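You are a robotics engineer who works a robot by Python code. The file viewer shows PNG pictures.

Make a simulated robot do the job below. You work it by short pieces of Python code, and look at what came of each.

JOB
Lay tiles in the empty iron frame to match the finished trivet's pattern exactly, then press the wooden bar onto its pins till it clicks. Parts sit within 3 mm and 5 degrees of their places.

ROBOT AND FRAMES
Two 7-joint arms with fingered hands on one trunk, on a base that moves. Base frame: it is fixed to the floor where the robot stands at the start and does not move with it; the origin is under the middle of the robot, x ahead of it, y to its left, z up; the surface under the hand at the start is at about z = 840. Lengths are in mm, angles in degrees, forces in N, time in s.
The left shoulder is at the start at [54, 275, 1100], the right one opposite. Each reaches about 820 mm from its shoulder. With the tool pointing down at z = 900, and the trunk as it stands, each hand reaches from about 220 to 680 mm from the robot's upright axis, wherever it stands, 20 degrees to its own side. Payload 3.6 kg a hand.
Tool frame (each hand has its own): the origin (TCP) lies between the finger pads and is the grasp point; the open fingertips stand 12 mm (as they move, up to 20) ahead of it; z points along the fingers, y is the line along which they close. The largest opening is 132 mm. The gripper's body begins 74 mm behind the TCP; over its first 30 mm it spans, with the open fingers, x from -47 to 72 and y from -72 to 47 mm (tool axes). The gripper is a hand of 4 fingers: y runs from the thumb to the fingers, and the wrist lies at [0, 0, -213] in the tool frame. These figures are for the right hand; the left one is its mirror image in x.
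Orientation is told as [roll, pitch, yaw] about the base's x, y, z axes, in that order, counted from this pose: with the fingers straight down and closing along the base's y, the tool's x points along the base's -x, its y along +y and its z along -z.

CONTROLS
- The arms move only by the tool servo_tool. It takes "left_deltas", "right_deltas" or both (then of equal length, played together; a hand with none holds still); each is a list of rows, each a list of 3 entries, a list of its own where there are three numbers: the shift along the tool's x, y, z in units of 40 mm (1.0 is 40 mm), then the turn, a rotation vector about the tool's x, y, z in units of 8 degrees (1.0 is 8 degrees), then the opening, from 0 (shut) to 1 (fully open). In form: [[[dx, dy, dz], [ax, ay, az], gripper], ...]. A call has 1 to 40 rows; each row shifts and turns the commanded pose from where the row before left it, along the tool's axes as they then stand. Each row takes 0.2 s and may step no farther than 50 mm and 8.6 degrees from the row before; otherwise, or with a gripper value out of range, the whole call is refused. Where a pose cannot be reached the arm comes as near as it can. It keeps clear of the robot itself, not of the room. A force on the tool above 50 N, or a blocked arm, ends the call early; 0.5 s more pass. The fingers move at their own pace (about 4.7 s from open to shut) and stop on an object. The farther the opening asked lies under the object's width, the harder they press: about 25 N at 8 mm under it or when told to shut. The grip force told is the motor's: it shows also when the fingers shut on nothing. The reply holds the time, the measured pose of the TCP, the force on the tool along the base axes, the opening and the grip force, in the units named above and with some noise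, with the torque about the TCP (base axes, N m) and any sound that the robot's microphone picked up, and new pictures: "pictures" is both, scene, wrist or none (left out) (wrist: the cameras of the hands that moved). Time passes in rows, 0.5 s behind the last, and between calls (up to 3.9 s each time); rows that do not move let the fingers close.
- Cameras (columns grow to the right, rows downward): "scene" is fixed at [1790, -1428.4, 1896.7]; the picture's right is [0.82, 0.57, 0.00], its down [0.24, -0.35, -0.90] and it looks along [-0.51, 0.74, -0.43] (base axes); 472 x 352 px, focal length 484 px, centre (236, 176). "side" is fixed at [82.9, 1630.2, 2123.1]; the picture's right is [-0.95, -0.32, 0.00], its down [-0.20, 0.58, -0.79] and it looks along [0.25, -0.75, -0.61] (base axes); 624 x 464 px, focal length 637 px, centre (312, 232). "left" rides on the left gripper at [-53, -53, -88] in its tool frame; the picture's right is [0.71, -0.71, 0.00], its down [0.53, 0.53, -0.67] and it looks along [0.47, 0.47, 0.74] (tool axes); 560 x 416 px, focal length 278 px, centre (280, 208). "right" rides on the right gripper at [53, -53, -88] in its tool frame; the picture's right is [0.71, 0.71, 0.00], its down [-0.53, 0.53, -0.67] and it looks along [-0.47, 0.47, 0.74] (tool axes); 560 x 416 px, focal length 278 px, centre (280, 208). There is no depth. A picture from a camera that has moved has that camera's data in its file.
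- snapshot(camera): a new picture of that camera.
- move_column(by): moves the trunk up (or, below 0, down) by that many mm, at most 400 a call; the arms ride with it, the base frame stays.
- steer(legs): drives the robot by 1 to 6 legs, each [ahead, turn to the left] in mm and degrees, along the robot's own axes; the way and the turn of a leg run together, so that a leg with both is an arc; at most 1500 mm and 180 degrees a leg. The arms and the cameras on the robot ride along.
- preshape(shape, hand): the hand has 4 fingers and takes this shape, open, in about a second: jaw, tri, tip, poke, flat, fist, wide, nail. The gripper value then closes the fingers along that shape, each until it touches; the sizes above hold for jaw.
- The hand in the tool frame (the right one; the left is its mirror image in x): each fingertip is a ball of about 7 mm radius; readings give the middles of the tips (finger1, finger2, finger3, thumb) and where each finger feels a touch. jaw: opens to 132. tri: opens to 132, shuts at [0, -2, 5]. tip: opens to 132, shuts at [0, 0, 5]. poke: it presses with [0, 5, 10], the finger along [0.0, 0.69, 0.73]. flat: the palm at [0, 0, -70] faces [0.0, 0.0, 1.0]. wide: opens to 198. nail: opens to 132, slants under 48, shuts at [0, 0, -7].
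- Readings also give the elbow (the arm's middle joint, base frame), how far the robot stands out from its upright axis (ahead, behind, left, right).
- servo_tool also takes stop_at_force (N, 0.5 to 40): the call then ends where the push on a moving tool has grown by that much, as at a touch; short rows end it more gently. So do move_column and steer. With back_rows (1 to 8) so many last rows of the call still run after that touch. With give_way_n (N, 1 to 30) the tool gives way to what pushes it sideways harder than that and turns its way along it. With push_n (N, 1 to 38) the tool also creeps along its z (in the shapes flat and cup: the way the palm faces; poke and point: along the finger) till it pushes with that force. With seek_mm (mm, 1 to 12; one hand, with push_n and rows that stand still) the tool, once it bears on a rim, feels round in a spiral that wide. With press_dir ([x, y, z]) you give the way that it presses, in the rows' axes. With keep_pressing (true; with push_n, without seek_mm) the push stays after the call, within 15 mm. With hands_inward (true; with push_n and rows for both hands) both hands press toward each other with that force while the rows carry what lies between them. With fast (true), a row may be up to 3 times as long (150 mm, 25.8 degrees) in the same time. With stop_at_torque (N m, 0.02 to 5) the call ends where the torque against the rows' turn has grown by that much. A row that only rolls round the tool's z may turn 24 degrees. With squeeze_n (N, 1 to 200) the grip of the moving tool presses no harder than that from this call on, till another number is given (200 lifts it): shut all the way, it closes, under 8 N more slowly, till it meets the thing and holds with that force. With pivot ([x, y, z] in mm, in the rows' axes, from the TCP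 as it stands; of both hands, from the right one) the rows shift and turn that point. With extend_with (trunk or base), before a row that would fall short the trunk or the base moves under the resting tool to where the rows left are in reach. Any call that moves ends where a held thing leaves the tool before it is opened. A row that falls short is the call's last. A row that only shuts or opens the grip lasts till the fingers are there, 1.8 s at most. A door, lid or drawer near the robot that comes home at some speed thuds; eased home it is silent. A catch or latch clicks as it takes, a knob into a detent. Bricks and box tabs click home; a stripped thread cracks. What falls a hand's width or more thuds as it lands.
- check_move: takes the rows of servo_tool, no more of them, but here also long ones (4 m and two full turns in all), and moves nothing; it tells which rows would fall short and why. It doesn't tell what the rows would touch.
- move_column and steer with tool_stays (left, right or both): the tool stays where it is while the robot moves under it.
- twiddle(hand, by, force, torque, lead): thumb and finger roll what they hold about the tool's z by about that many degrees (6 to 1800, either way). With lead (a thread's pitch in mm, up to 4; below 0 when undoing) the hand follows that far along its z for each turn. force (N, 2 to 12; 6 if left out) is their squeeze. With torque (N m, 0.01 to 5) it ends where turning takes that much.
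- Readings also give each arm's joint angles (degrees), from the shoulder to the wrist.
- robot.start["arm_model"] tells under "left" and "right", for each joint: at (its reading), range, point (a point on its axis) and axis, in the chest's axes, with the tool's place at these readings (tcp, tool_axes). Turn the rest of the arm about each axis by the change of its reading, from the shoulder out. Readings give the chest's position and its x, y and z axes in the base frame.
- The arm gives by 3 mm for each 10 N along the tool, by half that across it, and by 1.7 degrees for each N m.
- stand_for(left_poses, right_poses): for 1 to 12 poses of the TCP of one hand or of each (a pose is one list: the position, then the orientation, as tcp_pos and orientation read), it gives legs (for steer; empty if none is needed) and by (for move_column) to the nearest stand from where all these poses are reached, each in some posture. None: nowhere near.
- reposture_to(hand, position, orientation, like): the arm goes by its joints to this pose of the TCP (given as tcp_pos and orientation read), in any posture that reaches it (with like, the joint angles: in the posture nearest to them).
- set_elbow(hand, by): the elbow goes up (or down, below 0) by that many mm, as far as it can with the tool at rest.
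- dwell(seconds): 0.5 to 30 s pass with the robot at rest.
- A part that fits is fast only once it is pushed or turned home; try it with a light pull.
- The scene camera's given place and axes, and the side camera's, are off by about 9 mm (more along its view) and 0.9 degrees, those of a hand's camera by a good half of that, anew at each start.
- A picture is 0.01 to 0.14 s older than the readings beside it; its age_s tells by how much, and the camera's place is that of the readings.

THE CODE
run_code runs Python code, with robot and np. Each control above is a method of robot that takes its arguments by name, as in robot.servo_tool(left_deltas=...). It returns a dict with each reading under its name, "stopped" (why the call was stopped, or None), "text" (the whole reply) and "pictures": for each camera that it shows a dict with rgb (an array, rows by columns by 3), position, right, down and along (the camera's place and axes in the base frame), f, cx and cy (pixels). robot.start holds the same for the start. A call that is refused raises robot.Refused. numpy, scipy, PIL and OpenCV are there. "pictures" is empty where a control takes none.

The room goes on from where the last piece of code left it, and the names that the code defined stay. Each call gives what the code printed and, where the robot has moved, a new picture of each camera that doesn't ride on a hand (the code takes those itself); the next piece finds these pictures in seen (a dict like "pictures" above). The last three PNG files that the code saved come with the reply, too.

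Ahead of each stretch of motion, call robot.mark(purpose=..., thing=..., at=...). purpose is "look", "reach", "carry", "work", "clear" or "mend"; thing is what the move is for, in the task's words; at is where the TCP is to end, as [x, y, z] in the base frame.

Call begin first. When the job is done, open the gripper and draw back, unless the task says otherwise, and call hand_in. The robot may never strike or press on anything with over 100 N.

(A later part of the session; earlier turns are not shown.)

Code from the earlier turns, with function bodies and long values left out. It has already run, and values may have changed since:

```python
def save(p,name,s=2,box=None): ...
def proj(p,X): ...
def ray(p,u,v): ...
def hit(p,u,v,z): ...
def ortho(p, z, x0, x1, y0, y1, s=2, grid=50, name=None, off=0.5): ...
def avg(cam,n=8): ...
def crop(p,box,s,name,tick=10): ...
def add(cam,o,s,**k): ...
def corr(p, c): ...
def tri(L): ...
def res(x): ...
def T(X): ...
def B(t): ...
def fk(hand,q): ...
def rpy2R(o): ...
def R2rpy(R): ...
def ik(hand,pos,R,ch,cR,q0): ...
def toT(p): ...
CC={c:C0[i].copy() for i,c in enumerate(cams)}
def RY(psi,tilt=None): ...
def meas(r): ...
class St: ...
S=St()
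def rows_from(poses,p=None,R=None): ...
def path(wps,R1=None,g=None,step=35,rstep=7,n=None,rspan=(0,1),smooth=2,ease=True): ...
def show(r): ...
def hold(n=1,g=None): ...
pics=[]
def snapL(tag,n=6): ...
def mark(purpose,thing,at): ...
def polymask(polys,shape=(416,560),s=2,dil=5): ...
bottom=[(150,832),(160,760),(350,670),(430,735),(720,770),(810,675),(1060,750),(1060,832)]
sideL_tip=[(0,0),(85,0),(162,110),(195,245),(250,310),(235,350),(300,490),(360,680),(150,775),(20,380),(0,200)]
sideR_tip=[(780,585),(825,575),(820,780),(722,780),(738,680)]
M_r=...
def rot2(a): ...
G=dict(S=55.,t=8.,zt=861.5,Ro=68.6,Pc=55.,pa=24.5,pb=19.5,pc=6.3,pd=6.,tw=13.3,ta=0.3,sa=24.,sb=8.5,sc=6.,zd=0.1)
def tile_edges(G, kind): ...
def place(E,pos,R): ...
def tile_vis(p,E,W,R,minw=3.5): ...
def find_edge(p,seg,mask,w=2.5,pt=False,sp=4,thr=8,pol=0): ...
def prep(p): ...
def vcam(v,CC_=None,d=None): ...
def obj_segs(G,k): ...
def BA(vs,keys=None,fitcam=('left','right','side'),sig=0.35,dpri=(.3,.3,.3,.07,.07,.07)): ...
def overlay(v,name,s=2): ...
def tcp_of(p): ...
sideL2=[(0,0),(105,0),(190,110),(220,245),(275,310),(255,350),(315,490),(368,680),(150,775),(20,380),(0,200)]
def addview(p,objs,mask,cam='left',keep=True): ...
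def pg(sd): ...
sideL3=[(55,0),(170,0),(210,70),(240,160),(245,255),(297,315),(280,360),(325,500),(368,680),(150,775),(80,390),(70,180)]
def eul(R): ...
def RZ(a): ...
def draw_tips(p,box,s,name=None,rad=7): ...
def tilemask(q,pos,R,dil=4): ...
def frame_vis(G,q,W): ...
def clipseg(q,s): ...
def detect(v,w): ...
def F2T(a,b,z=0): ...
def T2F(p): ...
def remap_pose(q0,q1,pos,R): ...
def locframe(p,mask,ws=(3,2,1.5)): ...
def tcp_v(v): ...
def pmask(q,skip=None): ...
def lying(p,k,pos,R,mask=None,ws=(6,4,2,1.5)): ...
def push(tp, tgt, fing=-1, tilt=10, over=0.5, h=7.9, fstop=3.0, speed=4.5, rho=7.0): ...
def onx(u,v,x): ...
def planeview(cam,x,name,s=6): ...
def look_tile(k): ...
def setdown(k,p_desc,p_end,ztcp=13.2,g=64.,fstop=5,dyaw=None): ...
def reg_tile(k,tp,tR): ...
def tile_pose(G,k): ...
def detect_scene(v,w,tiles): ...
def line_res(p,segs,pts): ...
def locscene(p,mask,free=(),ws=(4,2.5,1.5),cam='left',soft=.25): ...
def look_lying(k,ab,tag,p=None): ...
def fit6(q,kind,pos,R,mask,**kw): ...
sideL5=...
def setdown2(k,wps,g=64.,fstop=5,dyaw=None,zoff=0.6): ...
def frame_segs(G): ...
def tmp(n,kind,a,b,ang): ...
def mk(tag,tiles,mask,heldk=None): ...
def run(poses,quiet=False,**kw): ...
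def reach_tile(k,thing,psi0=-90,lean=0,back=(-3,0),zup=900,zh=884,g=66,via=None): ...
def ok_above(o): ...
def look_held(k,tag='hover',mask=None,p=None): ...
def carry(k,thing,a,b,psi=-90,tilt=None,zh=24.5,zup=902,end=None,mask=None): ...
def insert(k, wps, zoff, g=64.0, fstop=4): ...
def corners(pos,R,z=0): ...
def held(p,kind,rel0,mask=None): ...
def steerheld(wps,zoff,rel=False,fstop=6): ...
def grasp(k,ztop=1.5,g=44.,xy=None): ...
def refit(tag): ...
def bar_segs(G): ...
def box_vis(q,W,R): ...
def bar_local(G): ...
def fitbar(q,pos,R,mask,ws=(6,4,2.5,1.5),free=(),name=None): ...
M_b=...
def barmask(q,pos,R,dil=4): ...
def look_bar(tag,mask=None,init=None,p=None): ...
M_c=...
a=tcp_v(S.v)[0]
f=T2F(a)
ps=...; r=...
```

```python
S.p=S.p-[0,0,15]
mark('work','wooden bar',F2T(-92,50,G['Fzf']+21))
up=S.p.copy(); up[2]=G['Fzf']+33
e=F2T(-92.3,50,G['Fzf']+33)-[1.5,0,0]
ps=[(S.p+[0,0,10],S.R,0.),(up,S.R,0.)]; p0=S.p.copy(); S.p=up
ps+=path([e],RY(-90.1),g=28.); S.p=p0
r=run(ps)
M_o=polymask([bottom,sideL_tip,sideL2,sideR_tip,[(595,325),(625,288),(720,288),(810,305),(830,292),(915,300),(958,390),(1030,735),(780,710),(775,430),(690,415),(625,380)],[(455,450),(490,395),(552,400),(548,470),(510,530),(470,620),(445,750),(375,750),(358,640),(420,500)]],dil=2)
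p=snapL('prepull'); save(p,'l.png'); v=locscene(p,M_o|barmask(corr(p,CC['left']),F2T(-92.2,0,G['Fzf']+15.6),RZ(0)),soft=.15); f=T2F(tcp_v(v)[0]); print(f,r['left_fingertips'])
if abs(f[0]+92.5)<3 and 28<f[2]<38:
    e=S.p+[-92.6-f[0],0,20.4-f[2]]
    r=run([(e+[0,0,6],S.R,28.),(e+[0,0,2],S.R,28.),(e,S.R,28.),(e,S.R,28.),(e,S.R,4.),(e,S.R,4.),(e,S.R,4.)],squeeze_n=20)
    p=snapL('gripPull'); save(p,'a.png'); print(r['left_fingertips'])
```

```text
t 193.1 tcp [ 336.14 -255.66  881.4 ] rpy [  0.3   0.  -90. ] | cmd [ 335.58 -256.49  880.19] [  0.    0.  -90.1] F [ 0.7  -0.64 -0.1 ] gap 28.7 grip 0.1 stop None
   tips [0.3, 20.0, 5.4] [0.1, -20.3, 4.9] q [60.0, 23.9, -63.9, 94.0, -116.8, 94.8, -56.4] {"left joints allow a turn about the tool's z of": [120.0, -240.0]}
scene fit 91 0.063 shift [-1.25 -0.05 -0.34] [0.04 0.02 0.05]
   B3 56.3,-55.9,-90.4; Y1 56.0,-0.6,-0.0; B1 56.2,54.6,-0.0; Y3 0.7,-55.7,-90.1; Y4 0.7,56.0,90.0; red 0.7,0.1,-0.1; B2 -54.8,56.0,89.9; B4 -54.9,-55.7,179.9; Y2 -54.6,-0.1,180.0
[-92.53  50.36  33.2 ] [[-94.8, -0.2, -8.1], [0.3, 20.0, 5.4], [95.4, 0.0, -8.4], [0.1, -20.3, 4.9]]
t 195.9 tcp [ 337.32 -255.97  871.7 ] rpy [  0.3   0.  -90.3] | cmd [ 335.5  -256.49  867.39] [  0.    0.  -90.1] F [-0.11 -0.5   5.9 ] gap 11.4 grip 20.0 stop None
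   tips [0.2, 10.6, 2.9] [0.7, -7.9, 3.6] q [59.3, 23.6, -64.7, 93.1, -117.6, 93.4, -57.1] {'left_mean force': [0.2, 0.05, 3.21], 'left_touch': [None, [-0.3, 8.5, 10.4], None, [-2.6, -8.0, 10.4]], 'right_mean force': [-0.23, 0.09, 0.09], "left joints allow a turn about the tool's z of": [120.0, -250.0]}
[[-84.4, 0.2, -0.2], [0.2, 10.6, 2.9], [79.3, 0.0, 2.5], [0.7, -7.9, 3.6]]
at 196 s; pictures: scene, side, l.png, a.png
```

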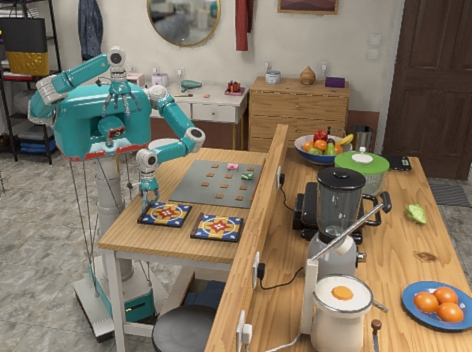

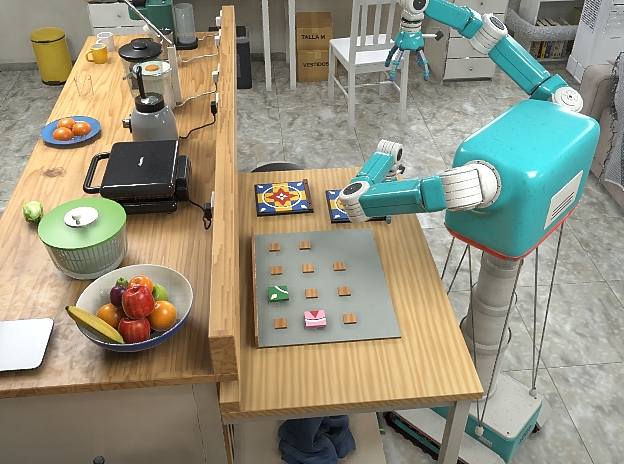

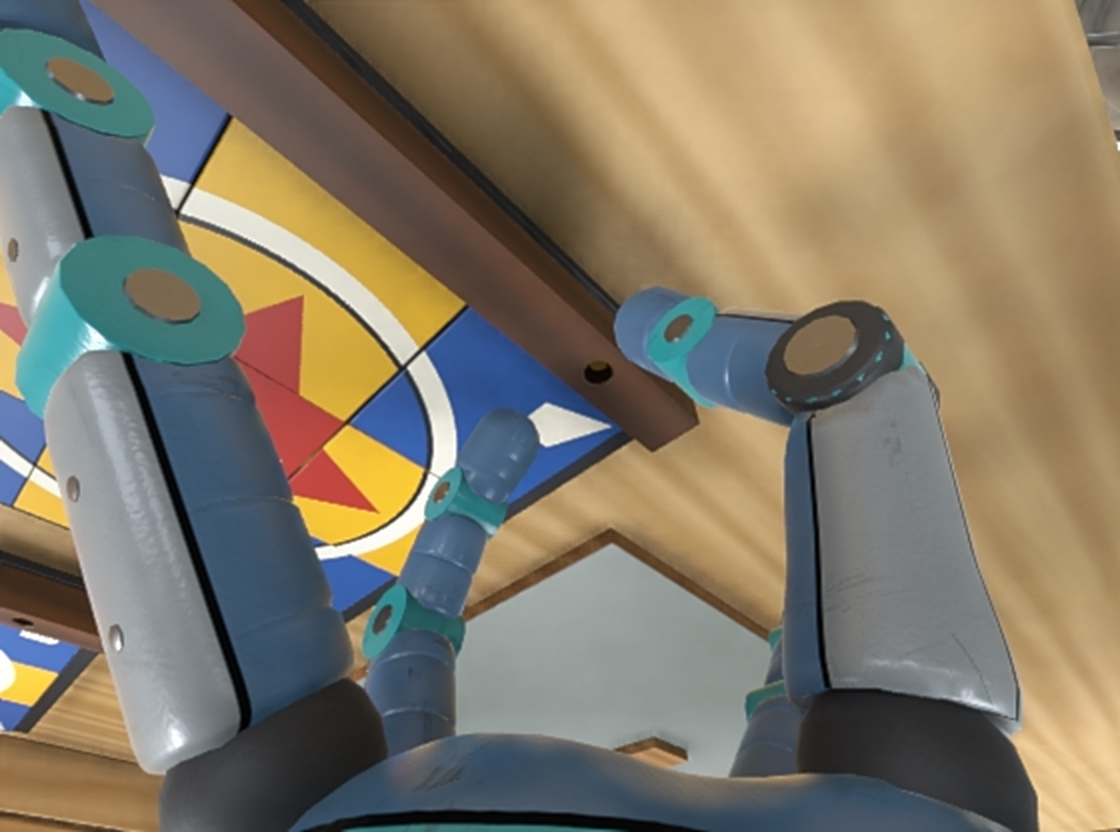

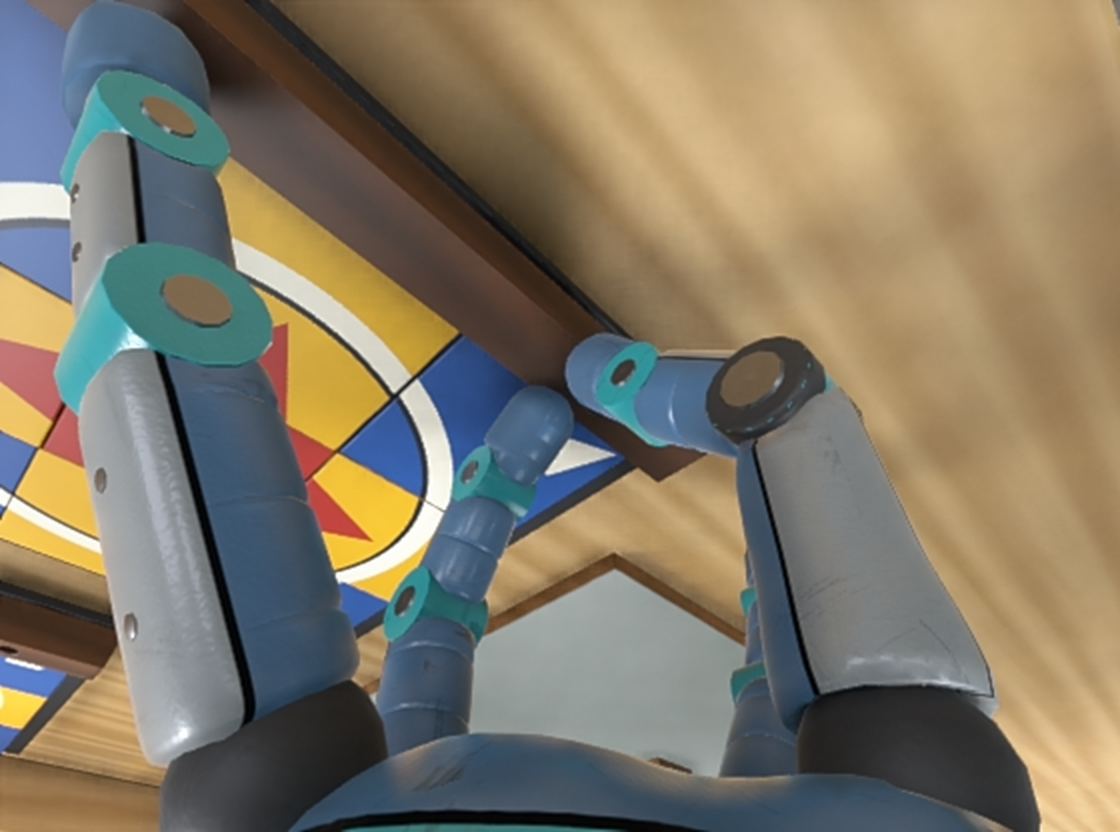

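```python
mark('work','wooden bar',F2T(-92,89,G['Fzf']+18))
R1=RY(-90.1,[-3,0,0]); e=S.p+[0,88.0-50.4,0]; e[2]=G['Fzf']+23
ps=[(S.p+[0,0,6],S.R,28.),(S.p+[0,0,6],S.R,28.)]; p0=S.p.copy(); S.p=ps[-1][0]; ps+=path([e],R1,g=28.,step=18); ps+=[ps[-1]]; S.p=p0
r=run(ps)
p=snapL('prepull2'); save(p,'l.png'); v=locscene(p,M_o|barmask(corr(p,CC['left']),F2T(-92.2,0,G['Fzf']+15.6),RZ(0)),soft=.15); f=T2F(tcp_v(v)[0]); print(f,r['left_fingertips'])
o=fitbar(vcam(v),F2T(-92.2,0,G['Fzf']+15.6),RZ(0),M_o,ws=(3,2,1.5),name='a.png'); print(T2F(o[0]),eul(o[1]),o[2:],'end',T2F(o[0]+o[1]@[0,G['WL'],0]))
```

```text
t 197.8 tcp [ 337.89 -216.87  871.5 ] rpy [  0.4  -3.  -90.2] | cmd [ 335.5  -218.89  870.19] [  0.01  -3.   -90.1 ] F [ 0.17  0.14 -0.6 ] gap 29.6 grip 0.0 stop None
   tips [0.1, 21.1, 5.5] [-0.4, -21.0, 4.8] q [55.2, 30.4, -65.0, 105.7, -120.1, 92.6, -52.6] {"left joints allow a turn about the tool's z of": [130.0, -240.0]}
scene fit 86 0.053 shift [0.04 1.19 0.31] [-0.01  0.04  0.04]
   B3 56.3,-55.9,-90.4; Y1 56.1,-0.5,-0.0; B1 56.2,54.6,-0.0; Y3 0.7,-55.7,-90.1; Y4 0.7,56.0,90.0; red 0.7,0.1,-0.1; B2 -55.0,56.0,89.9; B4 -54.9,-55.7,179.9; Y2 -54.5,-0.2,180.0
[-92.03  88.51  23.44] [[-93.9, -0.5, -6.5], [0.1, 21.1, 5.5], [96.2, -0.1, -9.6], [-0.4, -21.0, 4.8]]
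[-91.89   0.11  14.5 ] [ 0.17 -0.6  -0.1 ] (174, np.float64(0.05925226922899886)) end [-91.81  91.41  14.77]
at 198 s; pictures: scene, side, l.png, a.png
```

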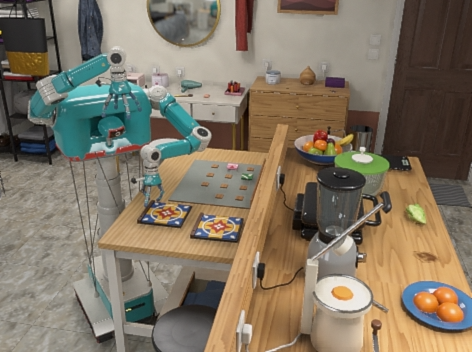

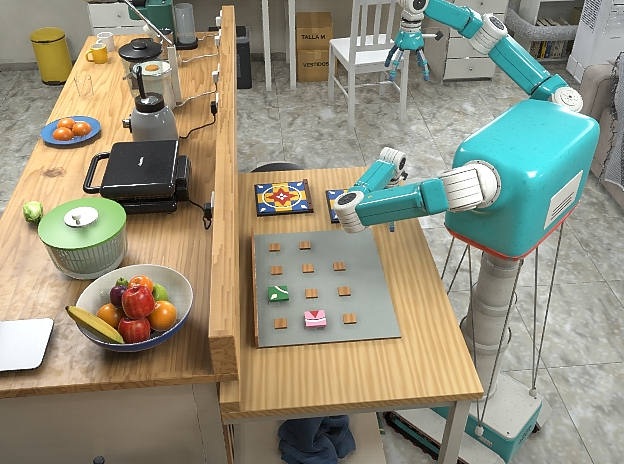

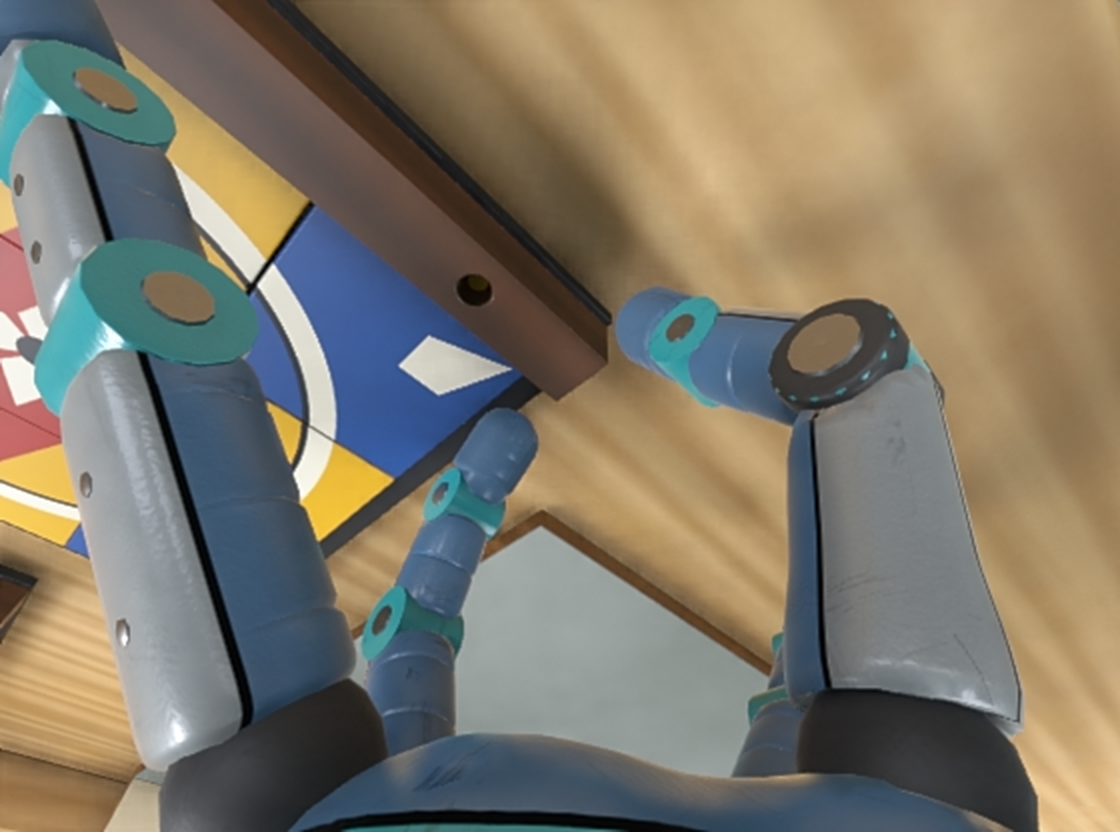

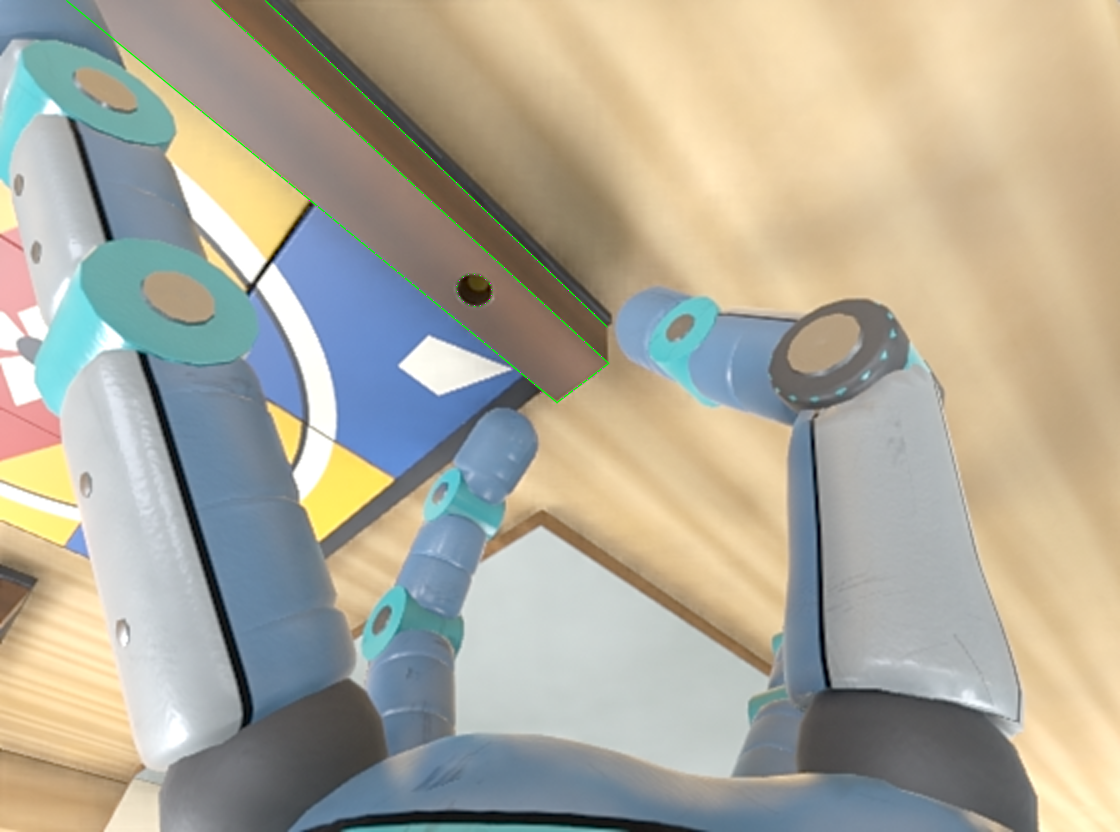

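```python
e=S.p+[-0.3,-0.7,17.0-f[2]]
r=run([(e+[0,0,2],S.R,28.),(e,S.R,28.),(e,S.R,28.),(e,S.R,4.),(e,S.R,4.),(e,S.R,4.)],squeeze_n=12); print(r['left_fingertips'])
t=r.get('left_touch'); 
if t and t[1] and t[3] and t[3][2]<7.5 and r['left_finger_gap']>9:
    F0=r['left_contact_force'][2]
    z=2.0+max(F0,0)*.3
    r=run([(e+[0,0,z*s_],S.R,4.) for s_ in (.33,.66,1,1,1,1)],stop_at_force=float(max(F0,0)+7)); print(r.get('heard'))
p=snapL('pull'); save(p,'l.png'); v=locscene(p,M_b|M_c|barmask(corr(p,CC['left']),F2T(-92.2,0,G['Fzf']+15),RZ(0)),soft=.15); print(T2F(tcp_v(v)[0]))
o=fitbar(vcam(v),F2T(-91.9,0.1,G['Fzf']+14.6),RZ(0),M_b|M_c,ws=(4,2,1.5),name='a.png'); print(T2F(o[0]),eul(o[1]),o[2:],'end',T2F(o[0]+o[1]@[0,G['WL'],0]))
```

```text
t 200.5 tcp [ 337.59 -218.27  865.3 ] rpy [  0.4  -3.  -90.1] | cmd [ 335.2  -219.59  863.76] [  0.01  -3.   -90.1 ] F [-1.28 -0.41  0.2 ] gap 14.1 grip 12.2 stop None
   tips [0.1, 12.4, 4.9] [-0.3, -11.3, 4.3] q [54.9, 30.0, -65.5, 105.0, -120.7, 91.9, -52.8] {'left_mean force': [0.02, -0.23, 1.52], 'left_touch': [[-82.5, -0.3, 7.3], [-1.3, 8.6, 4.3], None, [-0.3, -6.9, 4.7]], 'right_mean force': [0.03, -0.01, -0.1], "left joints allow a turn about the tool's z of": [130.0, -240.0]}
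[[-82.1, -0.1, 0.5], [0.1, 12.4, 4.9], [82.0, 0.2, 1.4], [-0.3, -11.3, 4.3]]
t 201.9 tcp [ 337.28 -218.24  866.2 ] rpy [  0.2  -3.2 -90. ] | cmd [ 335.2  -219.59  865.82] [  0.01  -3.   -90.1 ] F [-2.34 -0.81 -3.5 ] gap 13.8 grip 12.4 stop None
   tips [0.1, 12.4, 4.9] [-0.3, -11.3, 4.3] q [54.9, 30.1, -65.5, 105.2, -120.7, 91.9, -52.7] {'left_mean force': [-1.42, -1.17, -3.39], 'left_touch': [[-79.6, 0.5, 8.6], [-0.4, 8.8, 3.3], None, [-0.8, -7.4, 4.1]], 'right_mean force': [-0.03, -0.07, 0.08], "left joints allow a turn about the tool's z of": [130.0, -240.0]}
None
scene fit 79 0.052 shift [-0.11 -0.12  0.89] [0.   0.03 0.04]
   B3 56.3,-55.9,-90.4; Y1 56.1,-0.5,-0.0; B1 56.3,54.6,-0.0; Y3 0.7,-55.7,-90.1; Y4 0.7,56.1,90.0; red 0.7,0.1,-0.1; B2 -55.0,56.0,89.9; B4 -54.9,-55.7,179.9; Y2 -54.5,-0.2,180.0
[-93.22  87.97  17.68]
[-91.99   0.23  14.67] [-0.25 -0.7  -0.35] (136, np.float64(0.07110679150534126)) end [-91.52  91.53  14.28]
at 202 s; pictures: scene, side, l.png, a.png
```

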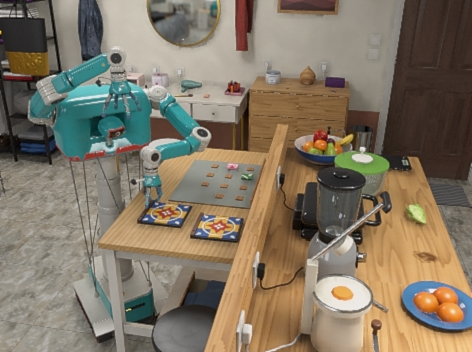

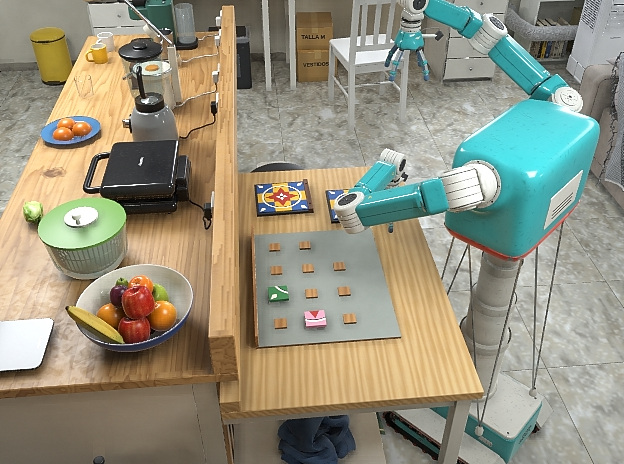

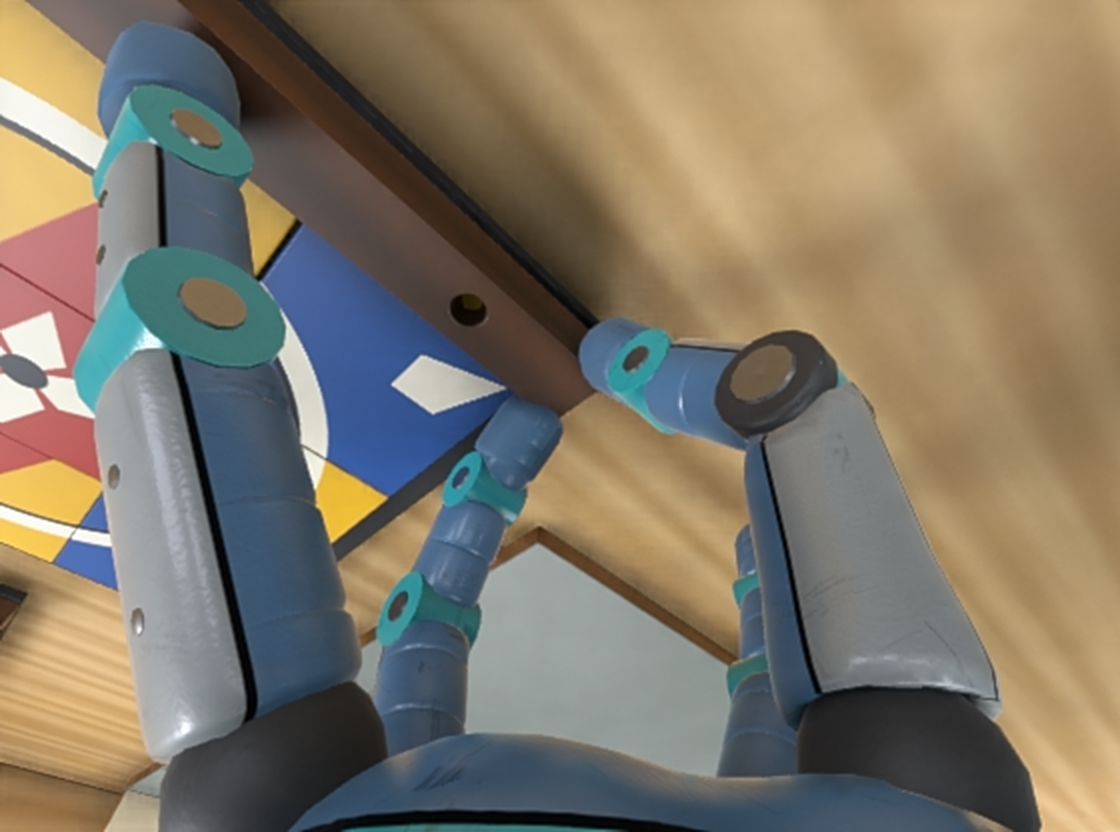

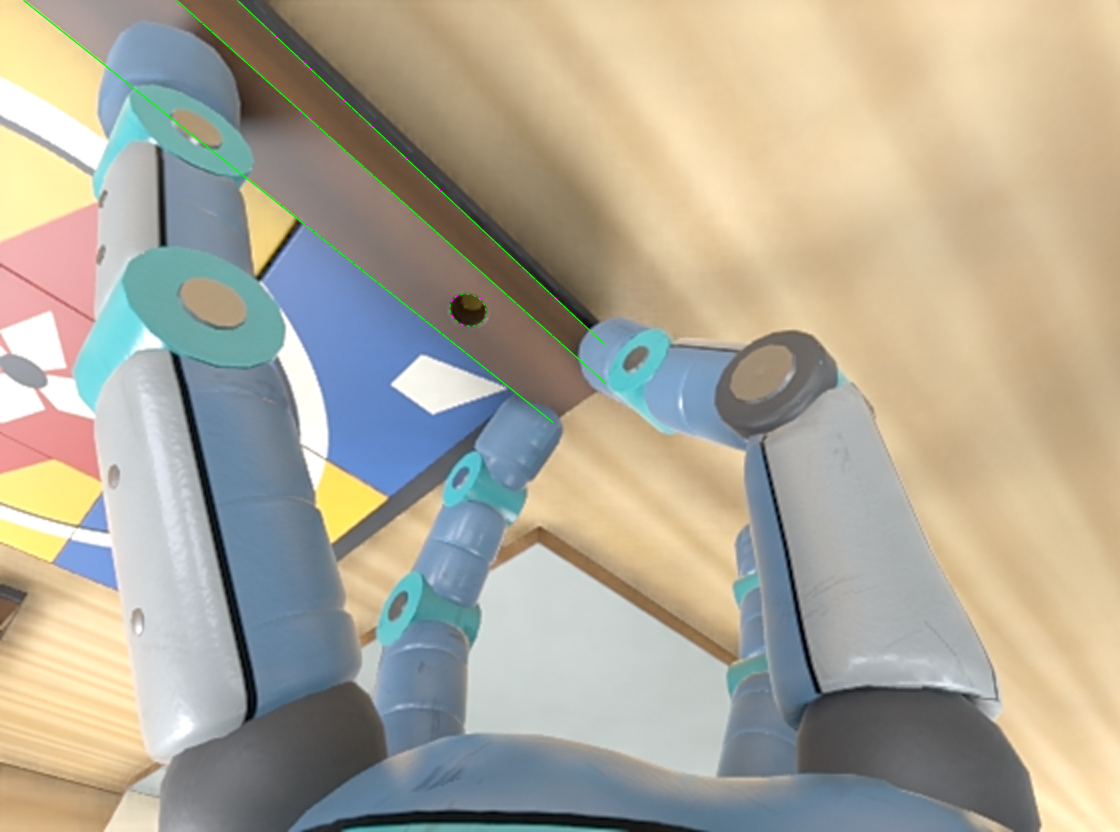

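```python
end=np.array([420,-110,1030.]); mark('clear','wooden bar',end)
ps=[(S.p+[0,0,-1],S.R,30.)]+[(S.p+[0,0,-1],S.R,30.)]; p0=S.p.copy(); S.p=ps[-1][0]
ps+=[(S.p+[0,0,10],S.R,30.)]; S.p=ps[-1][0]; ps+=path([S.p+[0,0,50],end],RY(-90),g=90.,step=38); S.p=p0
c=robot.check_move(left_deltas=rows_from(ps))['text']; print(c)
if 'every row' in c: r=run(ps)
pr=toT(avg('right',12)); q=corr(prep(pr),CC['right'])
ortho(q,G['Fzf']+8.3,310,790,-480,-190,2.2,grid=0,name='c.png')
v=locscene(pr,M_r|barmask(q,F2T(-92,0,G['Fzf']+14.6),RZ(0),dil=2),cam='right',soft=1,ws=(2.5,1.5,1.5))
crop(avg('side'),(235,165,415,355),6,'b.png');
```

```text
every row is in reach
left fingertips at the last pose, as now bent (base frame): [[462.0, -1.0, 1030.0], [440.0, 78.0, 1028.0], [397.0, 142.0, 1028.0], [418.0, 69.0, 1027.0]]
t 204.6 tcp [ 420.92 -108.48 1032.5 ] rpy [  0.   -0.2 -90. ] | cmd [ 420. -110. 1030.] [  0.   0. -90.] F [ 0.16  0.36 -0.2 ] gap 89.1 grip 0.0 stop None
   tips [0.0, 52.0, 5.3] [-0.1, -51.8, 5.0] q [64.6, 60.0, -51.6, 126.1, -90.5, 100.0, -54.6] {"left joints allow a turn about the tool's z of": [110.0, -220.0]}
scene fit 179 0.064 shift [-0.38  0.21  0.86] [-0.    0.02  0.01]
   B3 56.1,-55.6,-90.1; Y1 56.0,-0.6,-0.1; B1 56.2,54.3,0.0; Y3 0.9,-55.4,-90.0; Y4 0.9,55.9,90.0; red 0.8,0.1,-0.0; B2 -54.9,55.7,90.0; B4 -54.6,-55.7,180.1; Y2 -54.1,-0.2,180.0
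at 205 s; pictures: scene, side, c.png, b.png
```

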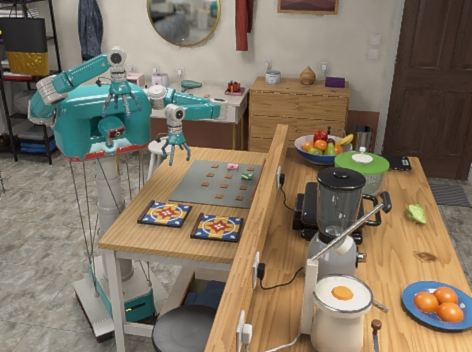

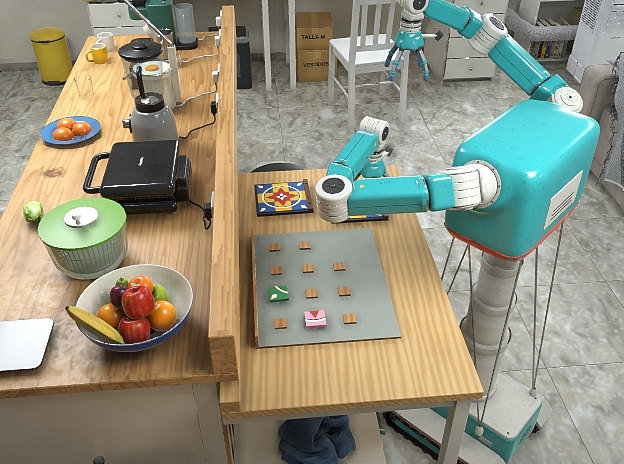

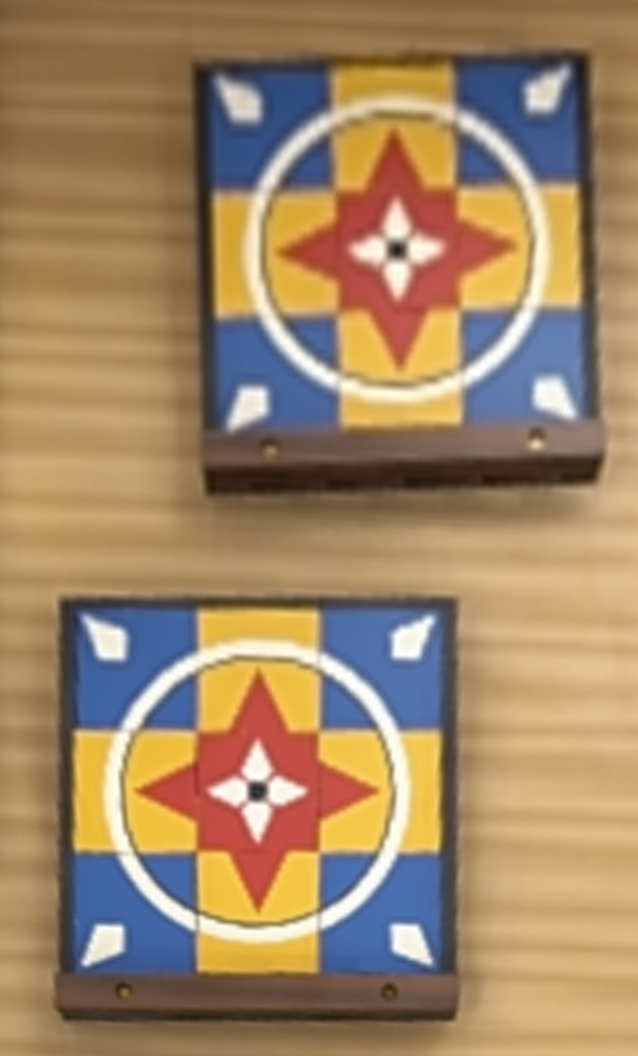

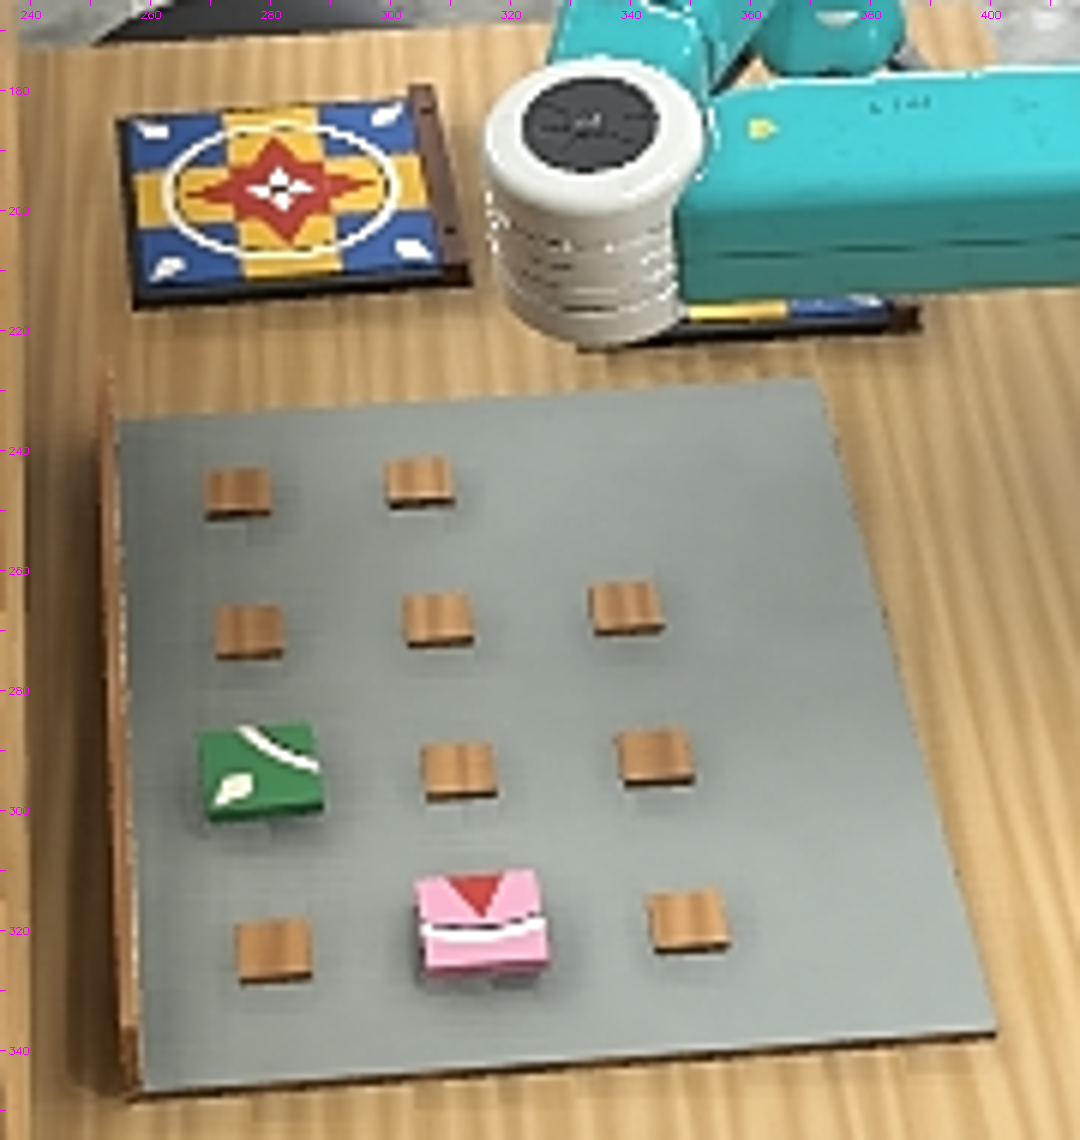

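Request:
hand_in()

```text
Handed in.
```

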